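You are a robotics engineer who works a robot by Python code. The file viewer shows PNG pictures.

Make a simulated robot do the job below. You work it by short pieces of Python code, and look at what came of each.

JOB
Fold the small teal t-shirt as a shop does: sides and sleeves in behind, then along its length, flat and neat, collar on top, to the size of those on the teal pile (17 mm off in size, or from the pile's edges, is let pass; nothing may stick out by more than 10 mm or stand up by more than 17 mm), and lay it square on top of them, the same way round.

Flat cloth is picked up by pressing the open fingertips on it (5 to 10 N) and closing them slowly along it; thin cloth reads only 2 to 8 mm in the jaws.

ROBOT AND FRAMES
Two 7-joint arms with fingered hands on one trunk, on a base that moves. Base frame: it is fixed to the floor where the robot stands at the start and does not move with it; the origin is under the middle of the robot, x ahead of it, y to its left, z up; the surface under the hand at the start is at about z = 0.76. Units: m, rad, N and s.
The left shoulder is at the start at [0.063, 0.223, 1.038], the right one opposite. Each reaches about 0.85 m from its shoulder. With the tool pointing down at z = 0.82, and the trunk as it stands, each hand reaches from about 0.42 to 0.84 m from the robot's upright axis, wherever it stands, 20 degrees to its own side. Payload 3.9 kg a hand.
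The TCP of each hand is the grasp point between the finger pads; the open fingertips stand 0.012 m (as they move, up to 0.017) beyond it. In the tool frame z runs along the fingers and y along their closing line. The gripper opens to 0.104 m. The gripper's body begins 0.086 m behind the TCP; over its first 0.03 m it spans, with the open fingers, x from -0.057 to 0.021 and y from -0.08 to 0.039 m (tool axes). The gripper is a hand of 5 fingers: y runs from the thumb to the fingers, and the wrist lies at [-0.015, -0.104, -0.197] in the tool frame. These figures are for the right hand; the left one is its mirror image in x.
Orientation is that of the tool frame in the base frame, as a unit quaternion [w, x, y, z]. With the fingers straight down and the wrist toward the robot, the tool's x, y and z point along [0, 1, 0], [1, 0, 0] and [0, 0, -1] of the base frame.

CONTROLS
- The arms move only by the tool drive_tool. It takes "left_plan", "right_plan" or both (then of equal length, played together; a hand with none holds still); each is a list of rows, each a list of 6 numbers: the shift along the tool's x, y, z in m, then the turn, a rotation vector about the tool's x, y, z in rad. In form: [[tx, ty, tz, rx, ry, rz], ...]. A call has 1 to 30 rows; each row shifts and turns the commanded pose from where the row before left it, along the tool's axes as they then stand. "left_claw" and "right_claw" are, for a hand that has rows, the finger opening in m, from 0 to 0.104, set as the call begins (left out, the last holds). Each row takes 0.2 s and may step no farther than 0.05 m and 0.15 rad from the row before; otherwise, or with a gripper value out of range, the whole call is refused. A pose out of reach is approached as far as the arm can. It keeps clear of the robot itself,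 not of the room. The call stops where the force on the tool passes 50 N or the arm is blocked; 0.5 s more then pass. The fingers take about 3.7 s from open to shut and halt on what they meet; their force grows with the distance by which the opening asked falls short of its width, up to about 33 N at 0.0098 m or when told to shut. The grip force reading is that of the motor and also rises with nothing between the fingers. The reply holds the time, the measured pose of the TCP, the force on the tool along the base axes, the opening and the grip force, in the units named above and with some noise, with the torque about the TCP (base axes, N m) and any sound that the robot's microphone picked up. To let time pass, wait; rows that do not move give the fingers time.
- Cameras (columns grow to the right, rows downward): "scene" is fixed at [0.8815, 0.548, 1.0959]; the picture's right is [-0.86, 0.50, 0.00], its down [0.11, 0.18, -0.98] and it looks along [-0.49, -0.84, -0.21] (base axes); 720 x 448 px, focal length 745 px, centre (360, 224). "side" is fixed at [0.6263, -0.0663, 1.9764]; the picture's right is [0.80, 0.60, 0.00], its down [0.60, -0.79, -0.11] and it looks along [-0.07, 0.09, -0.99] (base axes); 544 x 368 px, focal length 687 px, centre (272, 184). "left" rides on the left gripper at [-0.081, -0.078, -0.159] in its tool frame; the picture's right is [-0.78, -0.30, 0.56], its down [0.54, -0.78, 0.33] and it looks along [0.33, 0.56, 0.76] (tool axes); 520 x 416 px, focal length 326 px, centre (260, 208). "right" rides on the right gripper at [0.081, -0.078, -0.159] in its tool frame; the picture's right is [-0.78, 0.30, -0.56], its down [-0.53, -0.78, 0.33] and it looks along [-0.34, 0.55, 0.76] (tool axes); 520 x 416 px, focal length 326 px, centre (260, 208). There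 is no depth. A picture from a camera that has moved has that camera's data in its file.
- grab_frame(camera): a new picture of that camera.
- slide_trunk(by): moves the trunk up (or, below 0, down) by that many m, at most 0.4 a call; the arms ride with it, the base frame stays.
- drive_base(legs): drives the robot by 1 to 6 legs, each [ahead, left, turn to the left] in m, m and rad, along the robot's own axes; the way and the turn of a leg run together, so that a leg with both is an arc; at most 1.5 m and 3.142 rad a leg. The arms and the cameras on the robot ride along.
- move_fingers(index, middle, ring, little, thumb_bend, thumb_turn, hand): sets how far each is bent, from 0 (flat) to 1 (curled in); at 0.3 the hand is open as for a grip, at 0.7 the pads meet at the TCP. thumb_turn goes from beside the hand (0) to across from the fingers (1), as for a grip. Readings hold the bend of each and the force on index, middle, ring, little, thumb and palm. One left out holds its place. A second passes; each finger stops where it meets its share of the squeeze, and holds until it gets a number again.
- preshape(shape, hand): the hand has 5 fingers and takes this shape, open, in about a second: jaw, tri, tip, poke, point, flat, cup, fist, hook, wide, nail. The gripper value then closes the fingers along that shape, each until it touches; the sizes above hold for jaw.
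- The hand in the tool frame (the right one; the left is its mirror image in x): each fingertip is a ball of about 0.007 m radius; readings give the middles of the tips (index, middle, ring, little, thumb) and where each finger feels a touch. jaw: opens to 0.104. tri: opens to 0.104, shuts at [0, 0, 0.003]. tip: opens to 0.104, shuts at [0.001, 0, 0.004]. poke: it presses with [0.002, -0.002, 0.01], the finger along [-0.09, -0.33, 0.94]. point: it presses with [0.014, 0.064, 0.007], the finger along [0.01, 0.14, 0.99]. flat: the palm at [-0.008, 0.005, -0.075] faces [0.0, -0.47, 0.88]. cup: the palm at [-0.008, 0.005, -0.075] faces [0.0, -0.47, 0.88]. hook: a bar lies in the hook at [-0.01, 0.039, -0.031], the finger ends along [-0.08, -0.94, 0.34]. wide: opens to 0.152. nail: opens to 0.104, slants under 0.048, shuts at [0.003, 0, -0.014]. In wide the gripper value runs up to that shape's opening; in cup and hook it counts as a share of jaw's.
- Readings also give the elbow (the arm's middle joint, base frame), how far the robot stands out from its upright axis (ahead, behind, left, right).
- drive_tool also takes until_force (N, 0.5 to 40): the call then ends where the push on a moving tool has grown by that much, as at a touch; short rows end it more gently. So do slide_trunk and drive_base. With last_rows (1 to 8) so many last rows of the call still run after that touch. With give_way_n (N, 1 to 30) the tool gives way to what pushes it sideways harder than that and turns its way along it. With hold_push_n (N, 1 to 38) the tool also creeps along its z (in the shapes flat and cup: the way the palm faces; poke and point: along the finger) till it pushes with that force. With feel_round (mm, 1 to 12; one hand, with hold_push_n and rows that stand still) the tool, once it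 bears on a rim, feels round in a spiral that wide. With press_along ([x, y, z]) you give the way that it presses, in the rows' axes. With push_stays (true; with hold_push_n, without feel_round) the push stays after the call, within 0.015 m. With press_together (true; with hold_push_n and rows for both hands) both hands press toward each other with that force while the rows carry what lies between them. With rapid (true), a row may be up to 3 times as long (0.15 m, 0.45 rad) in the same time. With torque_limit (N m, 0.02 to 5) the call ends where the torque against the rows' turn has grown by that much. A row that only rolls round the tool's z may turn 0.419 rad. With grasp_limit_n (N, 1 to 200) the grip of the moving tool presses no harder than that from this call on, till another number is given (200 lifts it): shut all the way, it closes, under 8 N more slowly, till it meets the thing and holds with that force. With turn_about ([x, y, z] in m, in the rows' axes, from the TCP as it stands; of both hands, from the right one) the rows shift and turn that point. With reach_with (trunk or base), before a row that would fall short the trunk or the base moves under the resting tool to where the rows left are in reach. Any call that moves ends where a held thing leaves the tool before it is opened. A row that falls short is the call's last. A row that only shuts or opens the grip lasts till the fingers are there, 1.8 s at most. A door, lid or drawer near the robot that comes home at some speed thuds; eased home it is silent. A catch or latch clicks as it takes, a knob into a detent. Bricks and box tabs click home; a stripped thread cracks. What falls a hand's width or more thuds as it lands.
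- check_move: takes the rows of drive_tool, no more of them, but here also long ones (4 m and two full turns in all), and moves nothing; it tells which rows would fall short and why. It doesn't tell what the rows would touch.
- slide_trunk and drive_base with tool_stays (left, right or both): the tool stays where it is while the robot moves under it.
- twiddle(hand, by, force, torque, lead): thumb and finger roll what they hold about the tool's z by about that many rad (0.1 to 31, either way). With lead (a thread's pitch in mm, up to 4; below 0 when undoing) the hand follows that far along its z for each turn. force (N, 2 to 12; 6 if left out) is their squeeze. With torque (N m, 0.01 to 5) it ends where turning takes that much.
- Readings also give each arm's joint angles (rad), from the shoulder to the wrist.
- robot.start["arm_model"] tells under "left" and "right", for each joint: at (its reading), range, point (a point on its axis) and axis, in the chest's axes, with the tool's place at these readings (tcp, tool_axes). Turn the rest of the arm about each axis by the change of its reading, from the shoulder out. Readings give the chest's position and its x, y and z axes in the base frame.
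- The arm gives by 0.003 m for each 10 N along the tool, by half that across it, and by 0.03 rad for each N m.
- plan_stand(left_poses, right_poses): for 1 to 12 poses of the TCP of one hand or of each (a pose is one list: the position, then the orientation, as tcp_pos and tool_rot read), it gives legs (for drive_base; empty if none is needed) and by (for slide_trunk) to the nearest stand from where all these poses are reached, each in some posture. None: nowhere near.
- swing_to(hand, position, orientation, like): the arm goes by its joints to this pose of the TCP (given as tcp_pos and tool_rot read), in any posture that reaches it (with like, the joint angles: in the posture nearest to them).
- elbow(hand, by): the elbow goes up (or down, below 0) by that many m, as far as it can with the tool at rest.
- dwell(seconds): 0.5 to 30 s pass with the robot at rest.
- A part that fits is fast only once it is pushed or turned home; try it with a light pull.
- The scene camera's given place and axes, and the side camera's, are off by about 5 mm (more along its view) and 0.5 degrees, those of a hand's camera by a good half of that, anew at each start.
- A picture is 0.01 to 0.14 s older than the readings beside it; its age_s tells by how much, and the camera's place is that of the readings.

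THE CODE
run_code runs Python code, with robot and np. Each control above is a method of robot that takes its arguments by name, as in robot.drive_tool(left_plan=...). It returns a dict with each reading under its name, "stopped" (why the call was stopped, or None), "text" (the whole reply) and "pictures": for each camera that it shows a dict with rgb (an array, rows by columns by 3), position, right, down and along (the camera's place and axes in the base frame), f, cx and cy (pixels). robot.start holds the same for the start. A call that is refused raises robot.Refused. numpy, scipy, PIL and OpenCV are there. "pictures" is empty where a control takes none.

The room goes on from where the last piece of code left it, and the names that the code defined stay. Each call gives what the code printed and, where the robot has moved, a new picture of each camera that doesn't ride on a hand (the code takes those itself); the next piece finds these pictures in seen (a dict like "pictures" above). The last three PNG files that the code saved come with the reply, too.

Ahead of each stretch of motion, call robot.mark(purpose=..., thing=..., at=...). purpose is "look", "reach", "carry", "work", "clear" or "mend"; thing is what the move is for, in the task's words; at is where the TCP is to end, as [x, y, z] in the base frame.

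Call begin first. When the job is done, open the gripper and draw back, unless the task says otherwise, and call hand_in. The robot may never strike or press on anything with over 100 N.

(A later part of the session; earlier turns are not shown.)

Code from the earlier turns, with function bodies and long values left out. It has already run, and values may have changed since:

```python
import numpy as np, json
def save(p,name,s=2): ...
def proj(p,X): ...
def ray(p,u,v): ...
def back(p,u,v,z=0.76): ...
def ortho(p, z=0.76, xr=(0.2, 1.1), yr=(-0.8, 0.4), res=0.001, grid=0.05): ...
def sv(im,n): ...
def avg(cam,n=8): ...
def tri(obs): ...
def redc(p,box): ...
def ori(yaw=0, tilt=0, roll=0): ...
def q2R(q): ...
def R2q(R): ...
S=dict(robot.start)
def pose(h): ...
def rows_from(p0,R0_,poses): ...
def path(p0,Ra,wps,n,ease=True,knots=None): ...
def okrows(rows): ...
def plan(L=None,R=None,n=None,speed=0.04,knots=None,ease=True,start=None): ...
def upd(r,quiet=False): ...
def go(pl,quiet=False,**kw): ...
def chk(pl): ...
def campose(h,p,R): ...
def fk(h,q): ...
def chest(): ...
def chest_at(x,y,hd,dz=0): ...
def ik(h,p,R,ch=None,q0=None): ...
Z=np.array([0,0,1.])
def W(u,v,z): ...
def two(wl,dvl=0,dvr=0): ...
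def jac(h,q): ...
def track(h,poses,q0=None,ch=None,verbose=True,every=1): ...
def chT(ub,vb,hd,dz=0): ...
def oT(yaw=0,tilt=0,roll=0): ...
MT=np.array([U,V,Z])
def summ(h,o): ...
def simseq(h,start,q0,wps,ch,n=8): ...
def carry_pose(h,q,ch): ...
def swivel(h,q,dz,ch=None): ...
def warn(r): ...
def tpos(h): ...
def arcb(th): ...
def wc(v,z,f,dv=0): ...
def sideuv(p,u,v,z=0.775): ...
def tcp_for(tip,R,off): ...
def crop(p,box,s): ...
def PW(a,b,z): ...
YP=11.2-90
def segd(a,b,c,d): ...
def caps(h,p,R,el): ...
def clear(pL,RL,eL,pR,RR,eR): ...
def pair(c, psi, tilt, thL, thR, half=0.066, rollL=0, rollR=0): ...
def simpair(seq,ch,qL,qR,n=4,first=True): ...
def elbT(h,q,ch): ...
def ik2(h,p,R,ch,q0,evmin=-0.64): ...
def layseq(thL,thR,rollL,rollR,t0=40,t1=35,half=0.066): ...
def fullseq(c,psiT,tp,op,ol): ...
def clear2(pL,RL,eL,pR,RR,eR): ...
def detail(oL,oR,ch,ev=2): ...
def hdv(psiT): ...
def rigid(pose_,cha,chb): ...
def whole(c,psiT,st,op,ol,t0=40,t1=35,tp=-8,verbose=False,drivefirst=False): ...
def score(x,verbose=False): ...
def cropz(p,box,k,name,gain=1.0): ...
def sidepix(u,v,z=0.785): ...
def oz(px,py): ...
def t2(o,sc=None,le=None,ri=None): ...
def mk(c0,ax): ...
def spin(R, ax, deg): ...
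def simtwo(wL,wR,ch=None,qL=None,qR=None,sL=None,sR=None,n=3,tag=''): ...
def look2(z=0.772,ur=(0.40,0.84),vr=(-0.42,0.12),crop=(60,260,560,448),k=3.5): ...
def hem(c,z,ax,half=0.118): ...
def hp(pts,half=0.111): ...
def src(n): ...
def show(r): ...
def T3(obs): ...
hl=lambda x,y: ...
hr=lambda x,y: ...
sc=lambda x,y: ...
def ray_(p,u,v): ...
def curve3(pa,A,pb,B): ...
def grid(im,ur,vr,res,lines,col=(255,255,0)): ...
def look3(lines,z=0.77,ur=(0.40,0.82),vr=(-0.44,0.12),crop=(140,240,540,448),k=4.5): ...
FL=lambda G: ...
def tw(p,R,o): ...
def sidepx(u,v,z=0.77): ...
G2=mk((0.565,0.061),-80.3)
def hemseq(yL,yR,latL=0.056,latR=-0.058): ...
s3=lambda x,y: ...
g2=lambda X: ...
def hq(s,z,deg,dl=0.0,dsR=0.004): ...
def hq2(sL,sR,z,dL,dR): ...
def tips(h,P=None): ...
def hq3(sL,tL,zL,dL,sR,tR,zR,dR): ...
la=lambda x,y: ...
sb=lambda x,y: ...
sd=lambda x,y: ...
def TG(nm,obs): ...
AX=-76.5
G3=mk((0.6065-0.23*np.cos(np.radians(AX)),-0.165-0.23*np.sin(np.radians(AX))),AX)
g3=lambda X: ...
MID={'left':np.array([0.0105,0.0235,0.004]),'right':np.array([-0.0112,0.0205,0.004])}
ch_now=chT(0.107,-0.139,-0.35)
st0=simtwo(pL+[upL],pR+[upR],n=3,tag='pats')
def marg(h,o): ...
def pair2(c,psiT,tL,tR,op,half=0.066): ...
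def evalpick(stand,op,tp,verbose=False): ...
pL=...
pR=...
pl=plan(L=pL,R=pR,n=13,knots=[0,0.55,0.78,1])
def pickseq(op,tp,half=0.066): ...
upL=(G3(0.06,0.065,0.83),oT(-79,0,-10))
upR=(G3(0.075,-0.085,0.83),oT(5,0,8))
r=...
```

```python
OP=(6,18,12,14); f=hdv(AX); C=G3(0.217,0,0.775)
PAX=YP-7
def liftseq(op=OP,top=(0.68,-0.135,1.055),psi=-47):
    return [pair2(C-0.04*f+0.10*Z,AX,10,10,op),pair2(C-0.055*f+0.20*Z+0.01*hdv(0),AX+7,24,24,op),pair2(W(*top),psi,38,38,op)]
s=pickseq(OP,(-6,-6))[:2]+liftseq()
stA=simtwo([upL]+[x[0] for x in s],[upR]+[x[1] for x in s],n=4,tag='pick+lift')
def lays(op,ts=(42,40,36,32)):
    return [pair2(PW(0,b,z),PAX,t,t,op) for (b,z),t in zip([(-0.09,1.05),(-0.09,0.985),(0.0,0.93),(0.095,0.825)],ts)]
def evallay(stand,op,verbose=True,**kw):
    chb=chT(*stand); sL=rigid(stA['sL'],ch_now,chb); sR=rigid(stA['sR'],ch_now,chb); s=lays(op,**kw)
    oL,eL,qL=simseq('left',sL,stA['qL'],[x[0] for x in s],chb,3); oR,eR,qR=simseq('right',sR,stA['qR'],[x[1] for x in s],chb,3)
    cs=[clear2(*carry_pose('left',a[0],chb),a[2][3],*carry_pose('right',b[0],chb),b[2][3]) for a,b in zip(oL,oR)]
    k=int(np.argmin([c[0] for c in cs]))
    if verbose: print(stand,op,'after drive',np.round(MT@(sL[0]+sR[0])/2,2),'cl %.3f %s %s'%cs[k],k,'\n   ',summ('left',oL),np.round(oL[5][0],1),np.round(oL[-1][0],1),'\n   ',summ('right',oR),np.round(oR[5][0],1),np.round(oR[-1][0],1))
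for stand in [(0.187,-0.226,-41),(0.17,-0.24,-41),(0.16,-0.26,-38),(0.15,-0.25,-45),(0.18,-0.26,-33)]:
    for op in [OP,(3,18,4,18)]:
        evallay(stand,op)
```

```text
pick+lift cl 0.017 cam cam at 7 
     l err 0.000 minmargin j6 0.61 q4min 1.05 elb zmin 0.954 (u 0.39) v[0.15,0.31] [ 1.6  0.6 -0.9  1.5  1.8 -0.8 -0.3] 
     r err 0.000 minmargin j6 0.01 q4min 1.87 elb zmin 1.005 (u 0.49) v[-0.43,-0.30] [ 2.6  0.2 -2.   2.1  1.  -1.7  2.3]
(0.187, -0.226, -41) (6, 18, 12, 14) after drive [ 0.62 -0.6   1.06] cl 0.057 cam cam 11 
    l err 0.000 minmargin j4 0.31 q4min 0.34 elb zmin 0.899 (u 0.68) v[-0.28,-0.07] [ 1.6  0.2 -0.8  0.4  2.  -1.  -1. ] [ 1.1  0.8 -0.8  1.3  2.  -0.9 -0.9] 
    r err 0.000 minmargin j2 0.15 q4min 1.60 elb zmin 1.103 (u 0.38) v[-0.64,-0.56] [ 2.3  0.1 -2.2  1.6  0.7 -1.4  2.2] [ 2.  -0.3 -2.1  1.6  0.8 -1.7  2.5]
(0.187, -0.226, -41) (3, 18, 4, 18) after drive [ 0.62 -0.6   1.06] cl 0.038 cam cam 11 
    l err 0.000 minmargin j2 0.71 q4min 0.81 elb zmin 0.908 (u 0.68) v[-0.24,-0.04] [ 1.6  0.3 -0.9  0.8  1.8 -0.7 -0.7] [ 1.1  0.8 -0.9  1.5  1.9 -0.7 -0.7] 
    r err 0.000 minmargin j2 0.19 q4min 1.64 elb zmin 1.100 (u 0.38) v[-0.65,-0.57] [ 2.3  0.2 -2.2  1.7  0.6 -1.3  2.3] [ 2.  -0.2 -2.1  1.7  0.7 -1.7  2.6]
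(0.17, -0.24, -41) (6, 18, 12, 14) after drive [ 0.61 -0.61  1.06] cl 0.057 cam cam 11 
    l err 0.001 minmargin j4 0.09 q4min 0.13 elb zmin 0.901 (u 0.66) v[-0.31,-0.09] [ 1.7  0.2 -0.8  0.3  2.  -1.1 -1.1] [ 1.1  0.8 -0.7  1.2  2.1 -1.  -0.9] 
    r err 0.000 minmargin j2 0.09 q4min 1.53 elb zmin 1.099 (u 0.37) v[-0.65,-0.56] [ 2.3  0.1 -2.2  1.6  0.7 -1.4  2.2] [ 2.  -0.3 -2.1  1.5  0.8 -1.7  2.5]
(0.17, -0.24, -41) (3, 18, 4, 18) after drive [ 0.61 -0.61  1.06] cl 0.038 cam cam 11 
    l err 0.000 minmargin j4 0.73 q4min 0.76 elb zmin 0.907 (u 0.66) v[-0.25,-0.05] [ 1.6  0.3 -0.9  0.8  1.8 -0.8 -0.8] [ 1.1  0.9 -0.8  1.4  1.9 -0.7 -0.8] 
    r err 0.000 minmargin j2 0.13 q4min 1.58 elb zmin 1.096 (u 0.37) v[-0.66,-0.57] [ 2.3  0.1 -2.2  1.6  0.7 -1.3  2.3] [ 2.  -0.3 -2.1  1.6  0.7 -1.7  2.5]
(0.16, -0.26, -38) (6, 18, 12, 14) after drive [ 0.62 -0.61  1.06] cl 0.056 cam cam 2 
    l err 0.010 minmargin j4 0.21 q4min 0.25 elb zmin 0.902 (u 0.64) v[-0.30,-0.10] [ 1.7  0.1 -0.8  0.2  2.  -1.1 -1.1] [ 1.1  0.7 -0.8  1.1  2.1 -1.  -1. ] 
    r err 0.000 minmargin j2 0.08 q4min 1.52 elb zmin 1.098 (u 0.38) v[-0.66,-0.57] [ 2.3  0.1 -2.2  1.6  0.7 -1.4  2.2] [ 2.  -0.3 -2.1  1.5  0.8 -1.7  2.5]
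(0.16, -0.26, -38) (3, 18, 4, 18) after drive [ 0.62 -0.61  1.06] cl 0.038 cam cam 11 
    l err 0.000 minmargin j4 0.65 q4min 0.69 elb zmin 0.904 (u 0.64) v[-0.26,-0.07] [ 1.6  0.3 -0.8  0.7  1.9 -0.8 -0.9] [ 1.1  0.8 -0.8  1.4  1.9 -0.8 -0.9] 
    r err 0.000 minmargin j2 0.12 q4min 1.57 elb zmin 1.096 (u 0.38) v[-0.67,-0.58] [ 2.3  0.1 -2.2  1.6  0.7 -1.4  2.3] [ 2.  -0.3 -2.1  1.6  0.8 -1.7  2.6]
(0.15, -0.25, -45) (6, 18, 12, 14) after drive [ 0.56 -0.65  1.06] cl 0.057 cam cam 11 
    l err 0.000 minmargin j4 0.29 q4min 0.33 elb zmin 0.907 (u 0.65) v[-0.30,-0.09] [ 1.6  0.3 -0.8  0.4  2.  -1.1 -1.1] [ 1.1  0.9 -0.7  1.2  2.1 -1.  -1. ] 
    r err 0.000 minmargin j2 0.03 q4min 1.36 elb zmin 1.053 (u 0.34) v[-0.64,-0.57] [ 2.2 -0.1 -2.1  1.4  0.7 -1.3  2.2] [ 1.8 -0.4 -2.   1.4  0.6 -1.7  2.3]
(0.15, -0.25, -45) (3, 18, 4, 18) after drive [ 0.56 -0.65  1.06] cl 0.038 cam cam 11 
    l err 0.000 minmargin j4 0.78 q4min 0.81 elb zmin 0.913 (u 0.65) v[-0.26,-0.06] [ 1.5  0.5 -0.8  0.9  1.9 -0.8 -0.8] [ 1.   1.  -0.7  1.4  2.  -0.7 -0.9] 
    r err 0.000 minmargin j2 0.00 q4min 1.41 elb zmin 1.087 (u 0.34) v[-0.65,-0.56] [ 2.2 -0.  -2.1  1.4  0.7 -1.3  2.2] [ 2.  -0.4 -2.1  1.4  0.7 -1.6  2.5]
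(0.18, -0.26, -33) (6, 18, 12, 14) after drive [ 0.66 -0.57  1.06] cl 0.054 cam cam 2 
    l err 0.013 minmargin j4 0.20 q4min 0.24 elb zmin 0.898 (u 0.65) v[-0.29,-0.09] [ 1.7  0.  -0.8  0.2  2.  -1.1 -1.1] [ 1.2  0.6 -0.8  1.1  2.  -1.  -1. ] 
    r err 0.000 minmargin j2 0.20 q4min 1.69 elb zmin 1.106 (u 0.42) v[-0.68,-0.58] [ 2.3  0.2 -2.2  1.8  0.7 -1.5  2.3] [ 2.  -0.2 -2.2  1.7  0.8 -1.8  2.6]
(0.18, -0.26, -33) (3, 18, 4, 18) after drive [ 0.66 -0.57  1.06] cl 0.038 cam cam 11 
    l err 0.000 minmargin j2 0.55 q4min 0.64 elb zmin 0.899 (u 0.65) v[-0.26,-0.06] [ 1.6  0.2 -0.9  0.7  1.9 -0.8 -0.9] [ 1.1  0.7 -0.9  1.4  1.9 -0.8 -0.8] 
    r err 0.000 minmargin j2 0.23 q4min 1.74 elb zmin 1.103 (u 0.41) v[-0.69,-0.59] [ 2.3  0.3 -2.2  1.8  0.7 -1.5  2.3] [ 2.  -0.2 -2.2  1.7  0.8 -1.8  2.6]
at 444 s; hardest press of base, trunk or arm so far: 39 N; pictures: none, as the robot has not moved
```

```python
BZ=[(-0.085,1.05),(-0.085,0.985),(0.0,0.93),(0.095,0.825)]
def lays(op,tL=(50,50,50,50),tR=(30,30,30,30),half=0.066):
    return [pair2(PW(0,b,z),PAX,a,c,op,half) for (b,z),a,c in zip(BZ,tL,tR)]
for stand in [(0.187,-0.226,-41),(0.18,-0.20,-46)]:
  for op,a,c in [((0,8,5,4),52,30),((0,8,5,8),52,32),((0,10,6,10),48,34),((2,10,8,10),45,40),((0,8,5,4),35,58),((0,4,6,6),55,32)]:
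    print('tL,tR',a,c); evallay(stand,op,tL=(a,)*4,tR=(c,)*4)
```

```text
tL,tR 52 30
(0.187, -0.226, -41) (0, 8, 5, 4) after drive [ 0.62 -0.6   1.06] cl 0.011 cam cam 1 
    l err 0.000 minmargin j5 0.74 q4min 0.98 elb zmin 0.828 (u 0.63) v[-0.22,-0.04] [ 1.4  0.4 -0.7  1.   1.9 -0.6 -0.9] [ 0.7  0.7 -0.4  1.5  2.1 -0.6 -1.2] 
    r err 0.000 minmargin j2 0.05 q4min 1.22 elb zmin 1.065 (u 0.40) v[-0.62,-0.53] [ 2.3 -0.  -2.1  1.3  1.1 -1.5  2. ] [ 1.9 -0.3 -2.   1.3  0.9 -1.9  2.3]
tL,tR 52 32
(0.187, -0.226, -41) (0, 8, 5, 8) after drive [ 0.62 -0.6   1.06] cl 0.014 cam cam 7 
    l err 0.000 minmargin j5 0.74 q4min 0.98 elb zmin 0.828 (u 0.63) v[-0.22,-0.04] [ 1.4  0.4 -0.7  1.   1.9 -0.6 -0.9] [ 0.7  0.7 -0.4  1.5  2.1 -0.6 -1.2] 
    r err 0.000 minmargin j2 0.00 q4min 1.31 elb zmin 1.099 (u 0.40) v[-0.62,-0.52] [ 2.3 -0.  -2.1  1.4  1.  -1.5  2.1] [ 2.  -0.4 -2.2  1.4  1.  -1.8  2.5]
tL,tR 48 34
(0.187, -0.226, -41) (0, 10, 6, 10) after drive [ 0.62 -0.6   1.06] cl 0.008 cam cam 11 
    l err 0.000 minmargin j2 0.76 q4min 0.93 elb zmin 0.846 (u 0.64) v[-0.22,-0.04] [ 1.4  0.4 -0.8  1.   1.8 -0.6 -0.8] [ 0.8  0.7 -0.5  1.5  2.1 -0.6 -1.1] 
    r err 0.000 minmargin j2 0.02 q4min 1.39 elb zmin 1.099 (u 0.40) v[-0.62,-0.52] [ 2.3  0.  -2.1  1.4  0.9 -1.5  2.1] [ 2.  -0.4 -2.2  1.4  1.  -1.8  2.5]
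tL,tR 45 40
(0.187, -0.226, -41) (2, 10, 8, 10) after drive [ 0.62 -0.6   1.06] cl 0.004 cam cam 2 
    l err 0.000 minmargin j2 0.72 q4min 0.80 elb zmin 0.857 (u 0.65) v[-0.24,-0.05] [ 1.5  0.3 -0.8  0.8  1.9 -0.8 -0.8] [ 0.9  0.7 -0.6  1.4  2.1 -0.7 -1.1] 
    r err 0.000 minmargin j2 0.06 q4min 1.42 elb zmin 1.054 (u 0.40) v[-0.62,-0.54] [ 2.3 -0.  -2.2  1.5  0.9 -1.5  2.2] [ 1.8 -0.3 -2.1  1.4  0.7 -1.9  2.4]
tL,tR 35 58
(0.187, -0.226, -41) (0, 8, 5, 4) after drive [ 0.62 -0.6   1.06] cl 0.009 cam cam 9 
    l err 0.000 minmargin j2 0.71 q4min 0.79 elb zmin 0.903 (u 0.67) v[-0.24,-0.04] [ 1.6  0.3 -1.   0.9  1.7 -0.8 -0.6] [ 1.   0.9 -0.8  1.5  1.9 -0.6 -0.7] 
    r err 0.084 minmargin j2 0.04 q4min 0.99 elb zmin 0.851 (u 0.35) v[-0.60,-0.50] [ 2.2 -0.2 -2.3  1.4  0.8 -1.7  2.2] [ 1.1 -0.3 -1.4  1.  -0.9 -1.9  1.6]
tL,tR 55 32
(0.187, -0.226, -41) (0, 4, 6, 6) after drive [ 0.62 -0.6   1.06] cl 0.013 cam cam 1 
    l err 0.000 minmargin j5 0.70 q4min 0.98 elb zmin 0.816 (u 0.62) v[-0.22,-0.05] [ 1.3  0.3 -0.7  1.   1.9 -0.6 -1. ] [ 0.7  0.6 -0.4  1.4  2.2 -0.7 -1.3] 
    r err 0.000 minmargin j2 0.02 q4min 1.21 elb zmin 1.058 (u 0.40) v[-0.62,-0.53] [ 2.3 -0.1 -2.1  1.3  1.1 -1.6  2. ] [ 1.9 -0.4 -2.   1.3  0.9 -1.9  2.3]
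tL,tR 52 30
(0.18, -0.2, -46) (0, 8, 5, 4) after drive [ 0.58 -0.61  1.06] cl 0.011 cam cam 1 
    l err 0.000 minmargin j5 0.72 q4min 0.96 elb zmin 0.831 (u 0.63) v[-0.22,-0.04] [ 1.4  0.4 -0.7  1.   1.9 -0.6 -0.9] [ 0.7  0.7 -0.4  1.5  2.1 -0.6 -1.2] 
    r err 0.000 minmargin j2 0.01 q4min 1.02 elb zmin 1.052 (u 0.37) v[-0.59,-0.51] [ 2.2 -0.1 -2.1  1.1  1.1 -1.4  1.9] [ 1.8 -0.4 -2.   1.2  0.8 -1.8  2.2]
tL,tR 52 32
(0.18, -0.2, -46) (0, 8, 5, 8) after drive [ 0.58 -0.61  1.06] cl 0.014 cam cam 11 
    l err 0.000 minmargin j5 0.72 q4min 0.96 elb zmin 0.831 (u 0.63) v[-0.22,-0.04] [ 1.4  0.4 -0.7  1.   1.9 -0.6 -0.9] [ 0.7  0.7 -0.4  1.5  2.1 -0.6 -1.2] 
    r err 0.000 minmargin j2 0.02 q4min 1.13 elb zmin 1.058 (u 0.37) v[-0.60,-0.52] [ 2.2 -0.1 -2.1  1.2  1.  -1.4  2. ] [ 1.9 -0.4 -2.   1.3  0.8 -1.8  2.3]
tL,tR 48 34
(0.18, -0.2, -46) (0, 10, 6, 10) after drive [ 0.58 -0.61  1.06] cl 0.008 cam cam 2 
    l err 0.000 minmargin j5 0.75 q4min 0.91 elb zmin 0.850 (u 0.65) v[-0.22,-0.04] [ 1.4  0.4 -0.8  0.9  1.8 -0.6 -0.8] [ 0.8  0.8 -0.5  1.5  2.1 -0.6 -1.1] 
    r err 0.000 minmargin j2 0.05 q4min 1.22 elb zmin 1.058 (u 0.37) v[-0.60,-0.52] [ 2.2 -0.1 -2.1  1.3  0.9 -1.4  2. ] [ 1.9 -0.4 -2.   1.3  0.7 -1.8  2.3]
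tL,tR 45 40
(0.18, -0.2, -46) (2, 10, 8, 10) after drive [ 0.58 -0.61  1.06] cl 0.004 cam cam 2 
    l err 0.000 minmargin j4 0.74 q4min 0.77 elb zmin 0.862 (u 0.66) v[-0.24,-0.04] [ 1.5  0.4 -0.8  0.8  1.9 -0.7 -0.9] [ 0.8  0.8 -0.5  1.4  2.1 -0.7 -1.1] 
    r err 0.000 minmargin j2 0.01 q4min 1.27 elb zmin 1.050 (u 0.37) v[-0.59,-0.51] [ 2.2 -0.1 -2.2  1.3  0.8 -1.4  2.1] [ 1.8 -0.4 -2.1  1.3  0.6 -1.8  2.3]
tL,tR 35 58
(0.18, -0.2, -46) (0, 8, 5, 4) after drive [ 0.58 -0.61  1.06] cl 0.019 cam cam 1 
    l err 0.000 minmargin j4 0.72 q4min 0.76 elb zmin 0.909 (u 0.68) v[-0.24,-0.03] [ 1.6  0.4 -0.9  0.8  1.7 -0.8 -0.6] [ 1.   0.9 -0.8  1.5  1.9 -0.5 -0.7] 
    r err 0.000 minmargin j2 0.01 q4min 1.04 elb zmin 0.873 (u 0.34) v[-0.58,-0.47] [ 2.2 -0.3 -2.3  1.2  0.7 -1.6  2.2] [ 1.2 -0.4 -1.6  1.  -0.7 -2.   1.6]
tL,tR 55 32
(0.18, -0.2, -46) (0, 4, 6, 6) after drive [ 0.58 -0.61  1.06] cl 0.012 cam cam 1 
    l err 0.000 minmargin j5 0.68 q4min 0.96 elb zmin 0.819 (u 0.62) v[-0.22,-0.05] [ 1.3  0.4 -0.7  1.   1.9 -0.6 -1. ] [ 0.7  0.7 -0.3  1.4  2.2 -0.6 -1.3] 
    r err 0.000 minmargin j2 0.02 q4min 1.01 elb zmin 1.011 (u 0.37) v[-0.59,-0.51] [ 2.2 -0.2 -2.1  1.1  1.1 -1.5  1.9] [ 1.7 -0.4 -1.9  1.2  0.6 -1.9  2.1]
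at 444 s; hardest press of base, trunk or arm so far: 39 N; pictures: none, as the robot has not moved
```

```python
def caps2(h,p,R,el=None):
    m=1 if h=='right' else -1; T=lambda x: p+R.apply([m*x[0],x[1],x[2]])
    wr=T([-0.015,-0.104,-0.197]); cam=T([0.081,-0.078,-0.159])
    return [(T([-0.015,0.0,-0.01]),T([-0.017,0.015,-0.08]),0.036),(T([-0.017,0.0,-0.08]),wr,0.045),(cam,cam,0.028),(T([0.0,-0.07,-0.16]),T([0.085,-0.09,-0.175]),0.008),(wr,wr,0.055)]
def clg(A,B):
    nm=['fing','hand','cam','stalk','wrist']
    return min((segd(a,b,c,d)-r1-r2,nm[i],nm[j]) for i,(a,b,r1) in enumerate(caps2('left',*A)) for j,(c,d,r2) in enumerate(caps2('right',*B)))
TL=np.array([[-0.006,0.027,0.0036],[0.0108,0.027,0.0038],[0.028,0.028,-0.0005],[0.043,0.029,-0.012],[0,-0.027,0.003]]); TR=TL*[-1,1,1]
def pk(thL,rL,tL,thR,rR,tR,latL=0.070,latR=-0.066,s=0.217,z=0.775):
    return (G3(s,latL,z),oT(AX-thL,tL,-rL)),(G3(s,latR,z),oT(AX+thR,tR,rR))
out=[]
for thL in (-12,-6,0,6,12,18):
  for rL in (0,3,6,9):
    for tL in (-9,-12):
      for thR in (16,20,25,30):
        for rR in (0,3,6,9):
            A,B=pk(thL,rL,tL,thR,rR,-7); c=clg(A,B)
            if c[0]>0.010: out.append((thL**2*0.15+thR**2*0.15+rL**2+rR**2,thL,rL,tL,thR,rR,round(c[0],3),c[1],c[2]))
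for o in sorted(out)[:25]: print(o)
```

```text
(165.6, -12, 3, -12, 30, 0, np.float64(0.011), 'cam', 'cam')
(192.6, -12, 6, -12, 30, 0, np.float64(0.013), 'cam', 'cam')
(201.6, -12, 6, -12, 30, 3, np.float64(0.011), 'cam', 'cam')
(221.4, -6, 9, -12, 30, 0, np.float64(0.012), 'cam', 'cam')
(228.6, -12, 6, -12, 30, 6, np.float64(0.01), 'cam', 'cam')
(230.4, -6, 9, -12, 30, 3, np.float64(0.012), 'cam', 'cam')
(237.6, -12, 9, -12, 30, 0, np.float64(0.016), 'cam', 'cam')
(246.6, -12, 9, -12, 30, 3, np.float64(0.015), 'cam', 'cam')
(246.6, 12, 9, -12, 30, 3, np.float64(0.011), 'cam', 'cam')
(252.0, 0, 9, -12, 30, 6, np.float64(0.012), 'cam', 'cam')
(257.4, -6, 9, -12, 30, 6, np.float64(0.013), 'cam', 'cam')
(257.4, 6, 9, -12, 30, 6, np.float64(0.013), 'cam', 'cam')
(259.35, 18, 9, -12, 25, 6, np.float64(0.011), 'cam', 'cam')
(259.35, 18, 9, -9, 25, 6, np.float64(0.011), 'cam', 'cam')
(264.6, 18, 9, -12, 30, 0, np.float64(0.011), 'cam', 'cam')
(270.6, 18, 9, -9, 20, 9, np.float64(0.011), 'cam', 'cam')
(273.6, -12, 6, -12, 30, 9, np.float64(0.011), 'cam', 'cam')
(273.6, -12, 9, -12, 30, 6, np.float64(0.015), 'cam', 'cam')
(273.6, 12, 6, -12, 30, 9, np.float64(0.011), 'cam', 'cam')
(273.6, 12, 6, -9, 30, 9, np.float64(0.01), 'cam', 'cam')
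(273.6, 12, 9, -12, 30, 6, np.float64(0.015), 'cam', 'cam')
(273.6, 12, 9, -9, 30, 6, np.float64(0.013), 'cam', 'cam')
(273.6, 18, 9, -12, 30, 3, np.float64(0.014), 'cam', 'cam')
(273.6, 18, 9, -9, 30, 3, np.float64(0.013), 'cam', 'cam')
(277.35, -12, 9, -12, 25, 9, np.float64(0.01), 'cam', 'cam')
at 444 s; hardest press of base, trunk or arm so far: 39 N; pictures: none, as the robot has not moved
```

```python
def pk2(z,sL=0.218,sR=0.223,latL=0.069,latR=-0.066,tL=-8,tR=-7):
    return (G3(sL,latL,z),oT(AX-10,tL,-11)),(G3(sR,latR,z),oT(AX+19,tR,11))
A,B=pk2(0.772); print(clg(A,B))
print(np.round([g3(A[0]+A[1].apply(t)) for t in TL],4)); print(np.round([g3(B[0]+B[1].apply(t)) for t in TR],4))
H=pk2(0.815)
wL=[(G3(0.035,0.056,0.815),oT(-79,1,-10)),(G3(0.13,0.075,0.835),oT(-83,-4,-12)),H[0]]
wR=[(G3(0.062,-0.084,0.818),oT(10,0,8)),(G3(0.15,-0.085,0.838),oT(-28,-3,11)),H[1]]
print(g3(pose('left')[0]),g3(pose('right')[0]))
simtwo(wL+[A],wR+[B],n=4)
pl=plan(L=wL,R=wR,n=17,knots=[0,0.16,0.58,1])
pl2={k:v+rows_from(*H[i],path(*H[i],[(A,B)[i]],4)) for i,(k,v) in enumerate(pl.items())}
r=robot.check_move(**pl2); print(r['text'].split('left fingertips')[0][:600], okrows(pl['right_plan']))
```

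```text
(np.float64(0.01183554567302698), 'cam', 'cam')
[[0.2429 0.0579 0.7659]
 [0.2453 0.0742 0.7625]
 [0.2494 0.0915 0.7633]
 [0.2545 0.1078 0.7715]
 [0.1912 0.0732 0.7728]]
[[ 0.2459 -0.0512  0.7663]
 [ 0.2509 -0.0668  0.763 ]
 [ 0.2577 -0.0832  0.7638]
 [ 0.2651 -0.0986  0.772 ]
 [ 0.1971 -0.0743  0.7724]]
[0.02876384 0.0535798  0.7799    ] [ 0.04830194 -0.08205184  0.7827    ]
 cl 0.012 cam cam at 11 
     l err 0.000 minmargin j6 0.56 q4min 0.98 elb zmin 0.953 (u 0.38) v[0.13,0.32] [ 1.5  0.2 -1.3  1.   1.7 -1.4 -0.7] 
     r err 0.000 minmargin j6 0.01 q4min 2.00 elb zmin 0.992 (u 0.48) v[-0.44,-0.36] [ 1.6  0.3 -1.6  2.   1.  -1.9  2.7]
every row is in reach
 True
at 444 s; hardest press of base, trunk or arm so far: 39 N; pictures: scene, side
```

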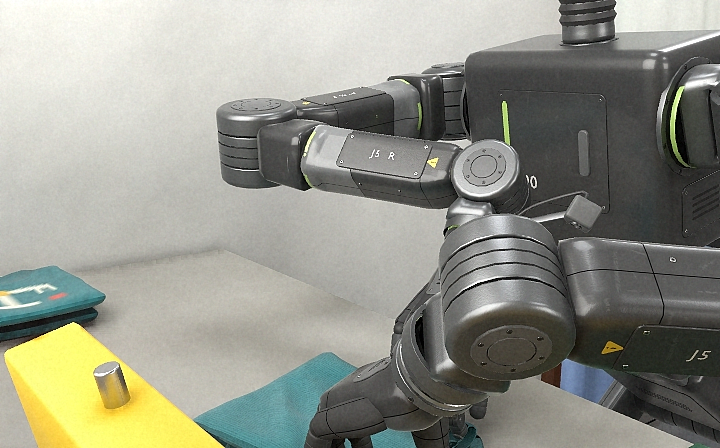

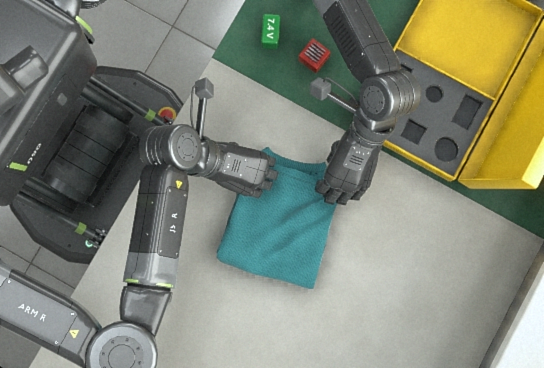

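```python
robot.mark(purpose='reach',thing='fold corners of the teal t-shirt',at=A[0].tolist())
go(pl)
Q=look3(FL(G3),vr=(-0.30,0.16),crop=(150,280,500,448),k=4.5)
print(S['right_joint angles'])
```

```text
t 448.3 stopped None
L T[ 0.67   -0.1369  0.814 ] F[ 0.2  0.5 -0.2] gap 0.0333 grip 0.0 elbowT [0.48 0.14 0.98]
R T[ 0.5408 -0.1735  0.8146] F[0.3 0.7 0.6] gap 0.0273 grip 0.0 elbowT [ 0.48 -0.43  1.07]
[1.868, 0.258, -1.754, 2.028, 1.25, -1.822, 2.82]
at 448 s; hardest press of base, trunk or arm so far: 39 N; pictures: scene, side, a.png, h.png, o1.png
```

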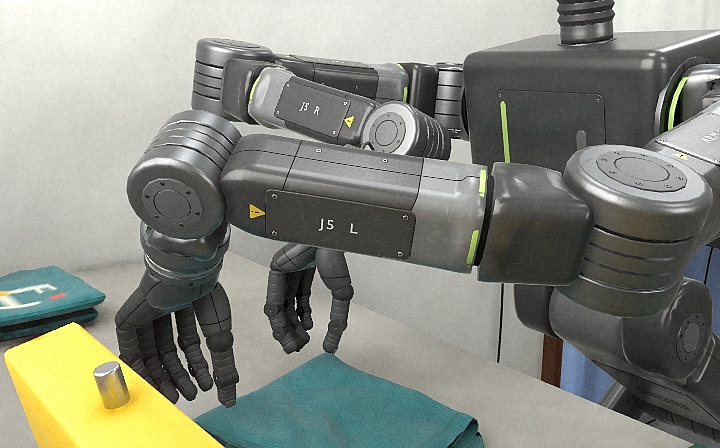

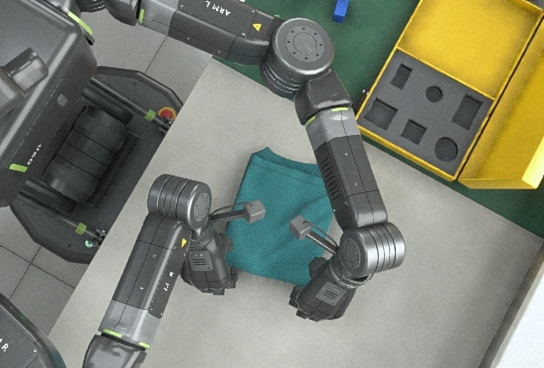

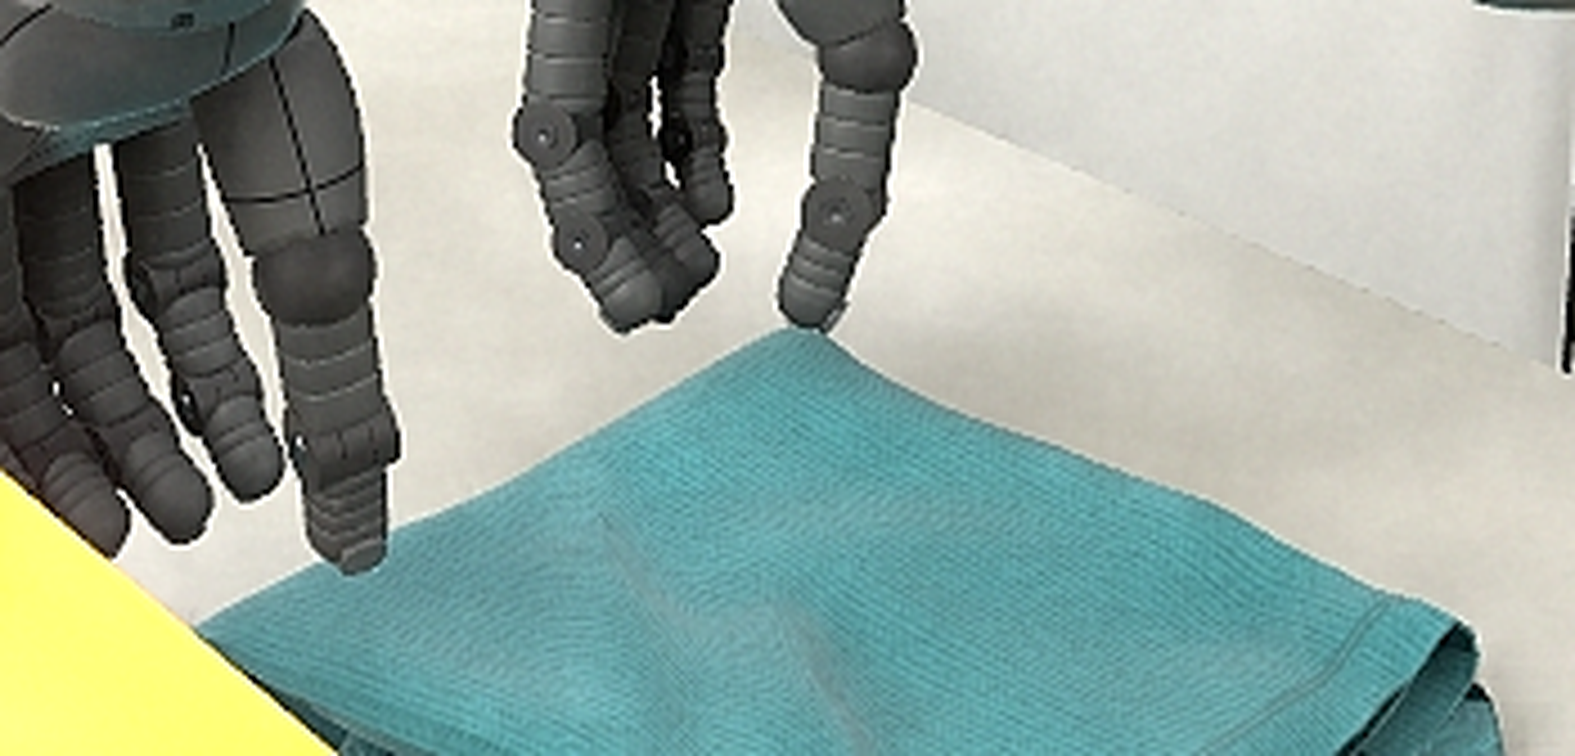

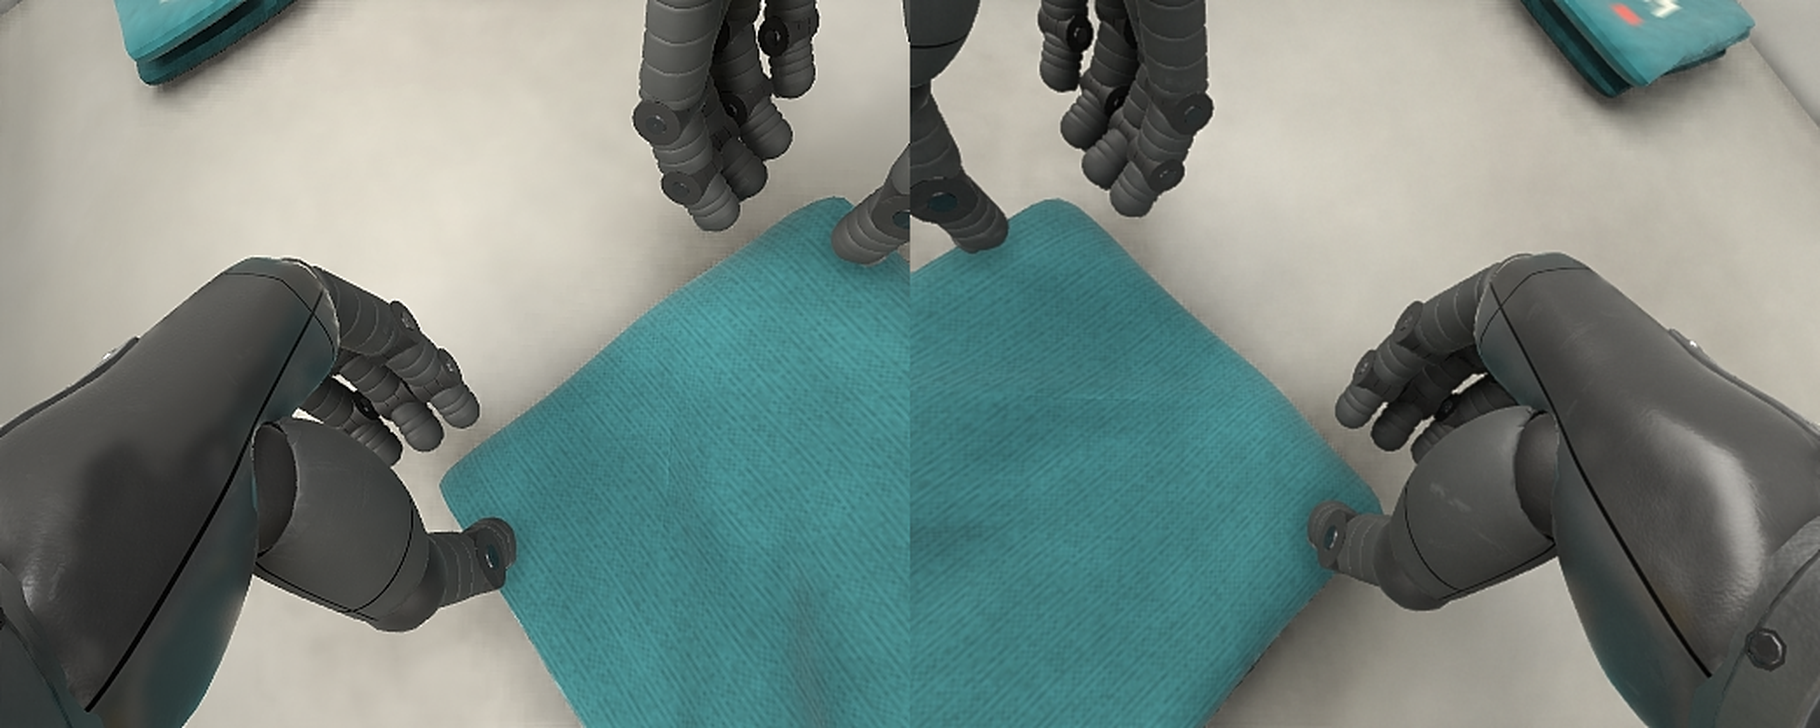

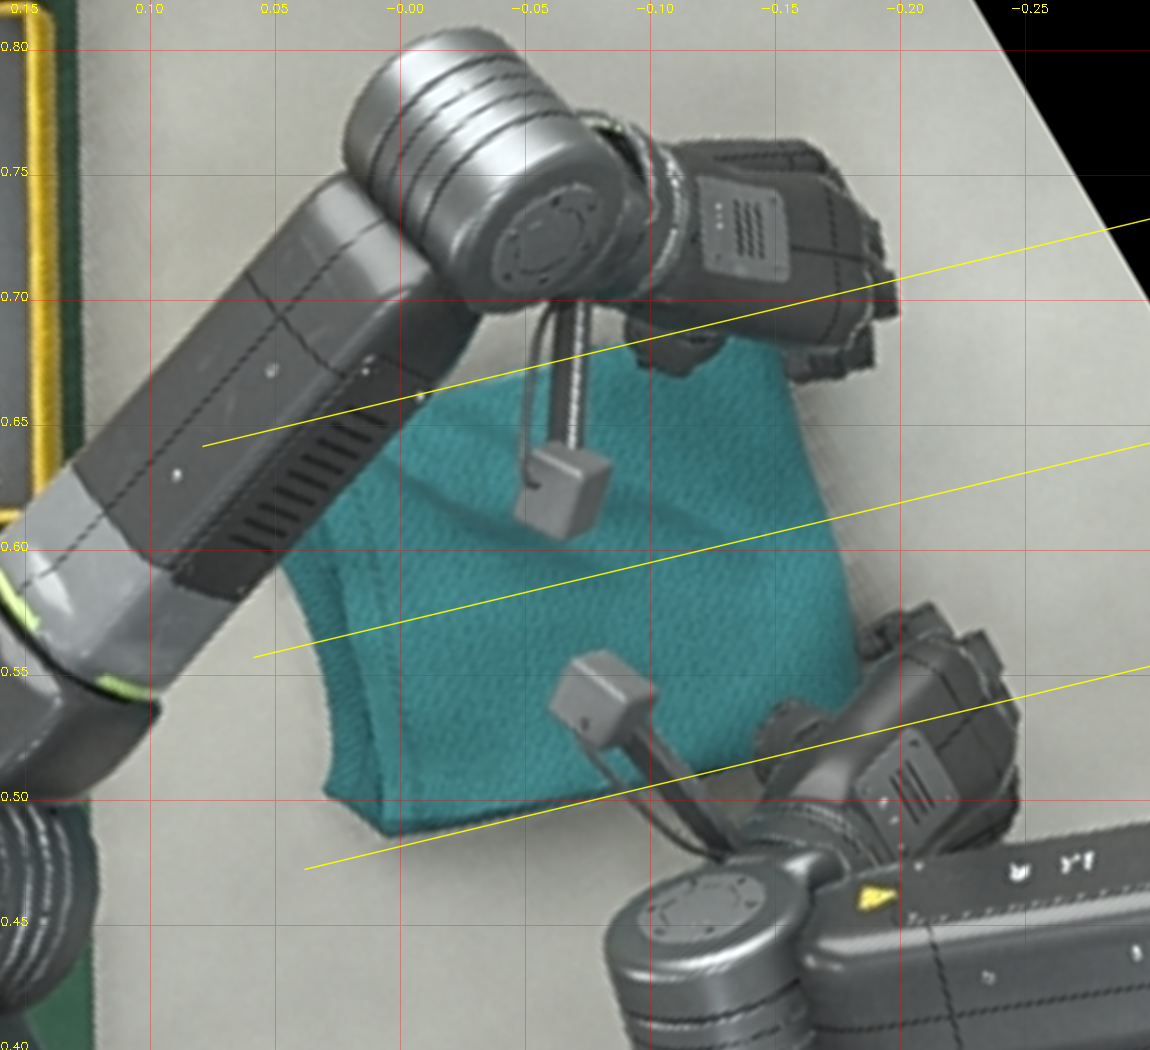

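```python
def TG(nm,obs):
    X,e=tri(obs); print(nm,'uv',np.round(MT@X,4),'G3',np.round(g3(X),4),[x.tolist() for x in e]); return X
TG('far corner',[hl(440,484),hr(1047,199)]); TG('near corner',[hl(835,197),hr(1381,508)])
for z in (0.77,0.78):
    print(z,'L',[np.round(g3(back(*hl(x,y),z)),3)[:2].tolist() for x,y in [(448,469),(490,437),(560,384),(640,316),(720,258),(800,203)]])
    print(z,'R',[np.round(g3(back(*hr(x,y),z)),3)[:2].tolist() for x,y in [(1075,205),(1130,258),(1200,322),(1270,378),(1330,443),(1372,490)]])
    print(z,'sides',[np.round(g3(back(*hl(x,y),z)),3)[:2].tolist() for x,y in [(460,522),(520,618),(580,725)]],[np.round(g3(back(*hr(x,y),z)),3)[:2].tolist() for x,y in [(1330,580),(1260,655),(1205,725)]])
```

```text
far corner uv [ 0.6878 -0.141   0.7881] G3 [0.2256 0.0846 0.7881] [[1.3, 1.8], [1.7, -1.4]]
near corner uv [ 0.5252 -0.1765  0.8049] G3 [ 0.2223 -0.0817  0.8049] [[-1.3, -1.8], [-1.5, 1.4]]
0.77 L [[0.237, 0.083], [0.237, 0.061], [0.238, 0.025], [0.241, -0.018], [0.241, -0.056], [0.239, -0.092]]
0.77 R [[0.237, 0.087], [0.237, 0.056], [0.239, 0.018], [0.243, -0.019], [0.241, -0.056], [0.239, -0.082]]
0.77 sides [[0.215, 0.09], [0.173, 0.089], [0.135, 0.089]] [[0.201, -0.092], [0.166, -0.089], [0.139, -0.089]]
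0.78 L [[0.233, 0.081], [0.233, 0.06], [0.234, 0.025], [0.237, -0.015], [0.237, -0.052], [0.236, -0.087]]
0.78 R [[0.233, 0.082], [0.234, 0.052], [0.235, 0.015], [0.239, -0.02], [0.237, -0.055], [0.236, -0.08]]
0.78 sides [[0.213, 0.088], [0.173, 0.086], [0.136, 0.087]] [[0.199, -0.089], [0.165, -0.086], [0.14, -0.087]]
at 448 s; hardest press of base, trunk or arm so far: 39 N; pictures: none, as the robot has not moved
```

```python
def pk2(z,sL=0.2195,sR=0.2245,latL=0.068,latR=-0.065,tL=-7,tR=-7,r=7.5):
    return (G3(sL,latL,z),oT(AX-9,tL,-r)),(G3(sR,latR,z),oT(AX+18.5,tR,r+0.5))
A,B=pk2(0.7775); print(clg(A,B))
TL=np.array([[-0.006,0.029,0.0036],[0.0108,0.029,0.0038],[0.028,0.030,-0.0005],[0.043,0.031,-0.012],[0,-0.029,0.003]]); TR=TL*[-1,1,1]
print(np.round([g3(A[0]+A[1].apply(t)) for t in TL],4)); print(np.round([g3(B[0]+B[1].apply(t)) for t in TR],4))
M1=pk2(0.805,0.2205,0.2255)
pl=plan(L=[M1[0],A],R=[M1[1],B],n=8,knots=[0,0.42,1])
r=robot.check_move(**pl); print(r['text'].split('left fingertips')[0][:600])
assert 'every row' in r['text']
r=go(pl,left_claw=0.044,right_claw=0.044)
if r['stopped'] is None:
    z=[[0]*6]*6
    r=go(dict(left_plan=z,right_plan=z),hold_push_n=7)
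def tips(h,P=None):
    p,R=P or pose(h); return np.array([g3(p+R.apply(t)) for t in S[h+'_fingertips']])
print(np.round(tips('left'),4)); print(np.round(tips('right'),4)); print(S['left_finger forces'],S['right_finger forces'])
Q=look3(FL(G3),vr=(-0.30,0.16),crop=(150,280,500,448),k=4.5)
```

```text
(np.float64(-0.009918544778497108), 'cam', 'cam')
[[0.2466 0.0572 0.7712]
 [0.2489 0.0737 0.7688]
 [0.2529 0.0909 0.7707]
 [0.2576 0.1067 0.78  ]
 [0.1907 0.0722 0.7781]]
[[ 0.2494 -0.0499  0.7713]
 [ 0.2544 -0.0657  0.7687]
 [ 0.2612 -0.082   0.7705]
 [ 0.2684 -0.097   0.7796]
 [ 0.1967 -0.0739  0.7781]]
every row is in reach

t 450.4 stopped None
L T[ 0.6705 -0.1395  0.7779] F[-0.3  0.4  1.1] gap 0.0437 grip 0.0 elbowT [0.48 0.15 0.97]
R T[ 0.5413 -0.1745  0.7779] F[0.4 0.3 1. ] gap 0.0437 grip 0.0 elbowT [ 0.49 -0.42  1.05]
t 452.2 stopped None
L T[ 0.6703 -0.1401  0.7768] F[-0.1  0.3  8.3] gap 0.0437 grip 0.1 elbowT [0.48 0.15 0.96]
R T[ 0.5422 -0.1744  0.7762] F[-0.3 -0.8  7.3] gap 0.0448 grip 0.1 elbowT [ 0.49 -0.42  1.05]
[[0.2481 0.0577 0.7704]
 [0.2496 0.0729 0.7673]
 [0.2536 0.0913 0.7703]
 [0.2599 0.1071 0.779 ]
 [0.1915 0.0726 0.7765]]
[[ 0.2495 -0.0501  0.7696]
 [ 0.2532 -0.0664  0.7689]
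 [ 0.2608 -0.0823  0.7684]
 [ 0.2687 -0.0964  0.7778]
 [ 0.1949 -0.0743  0.7771]]
[0.0, 6.4, 0.0, 0.0, 0.0, 0.0] [0.0, 6.0, 0.0, 0.0, 0.1, 0.0]
at 452 s; hardest press of base, trunk or arm so far: 39 N; pictures: scene, side, a.png, h.png, o1.png
```

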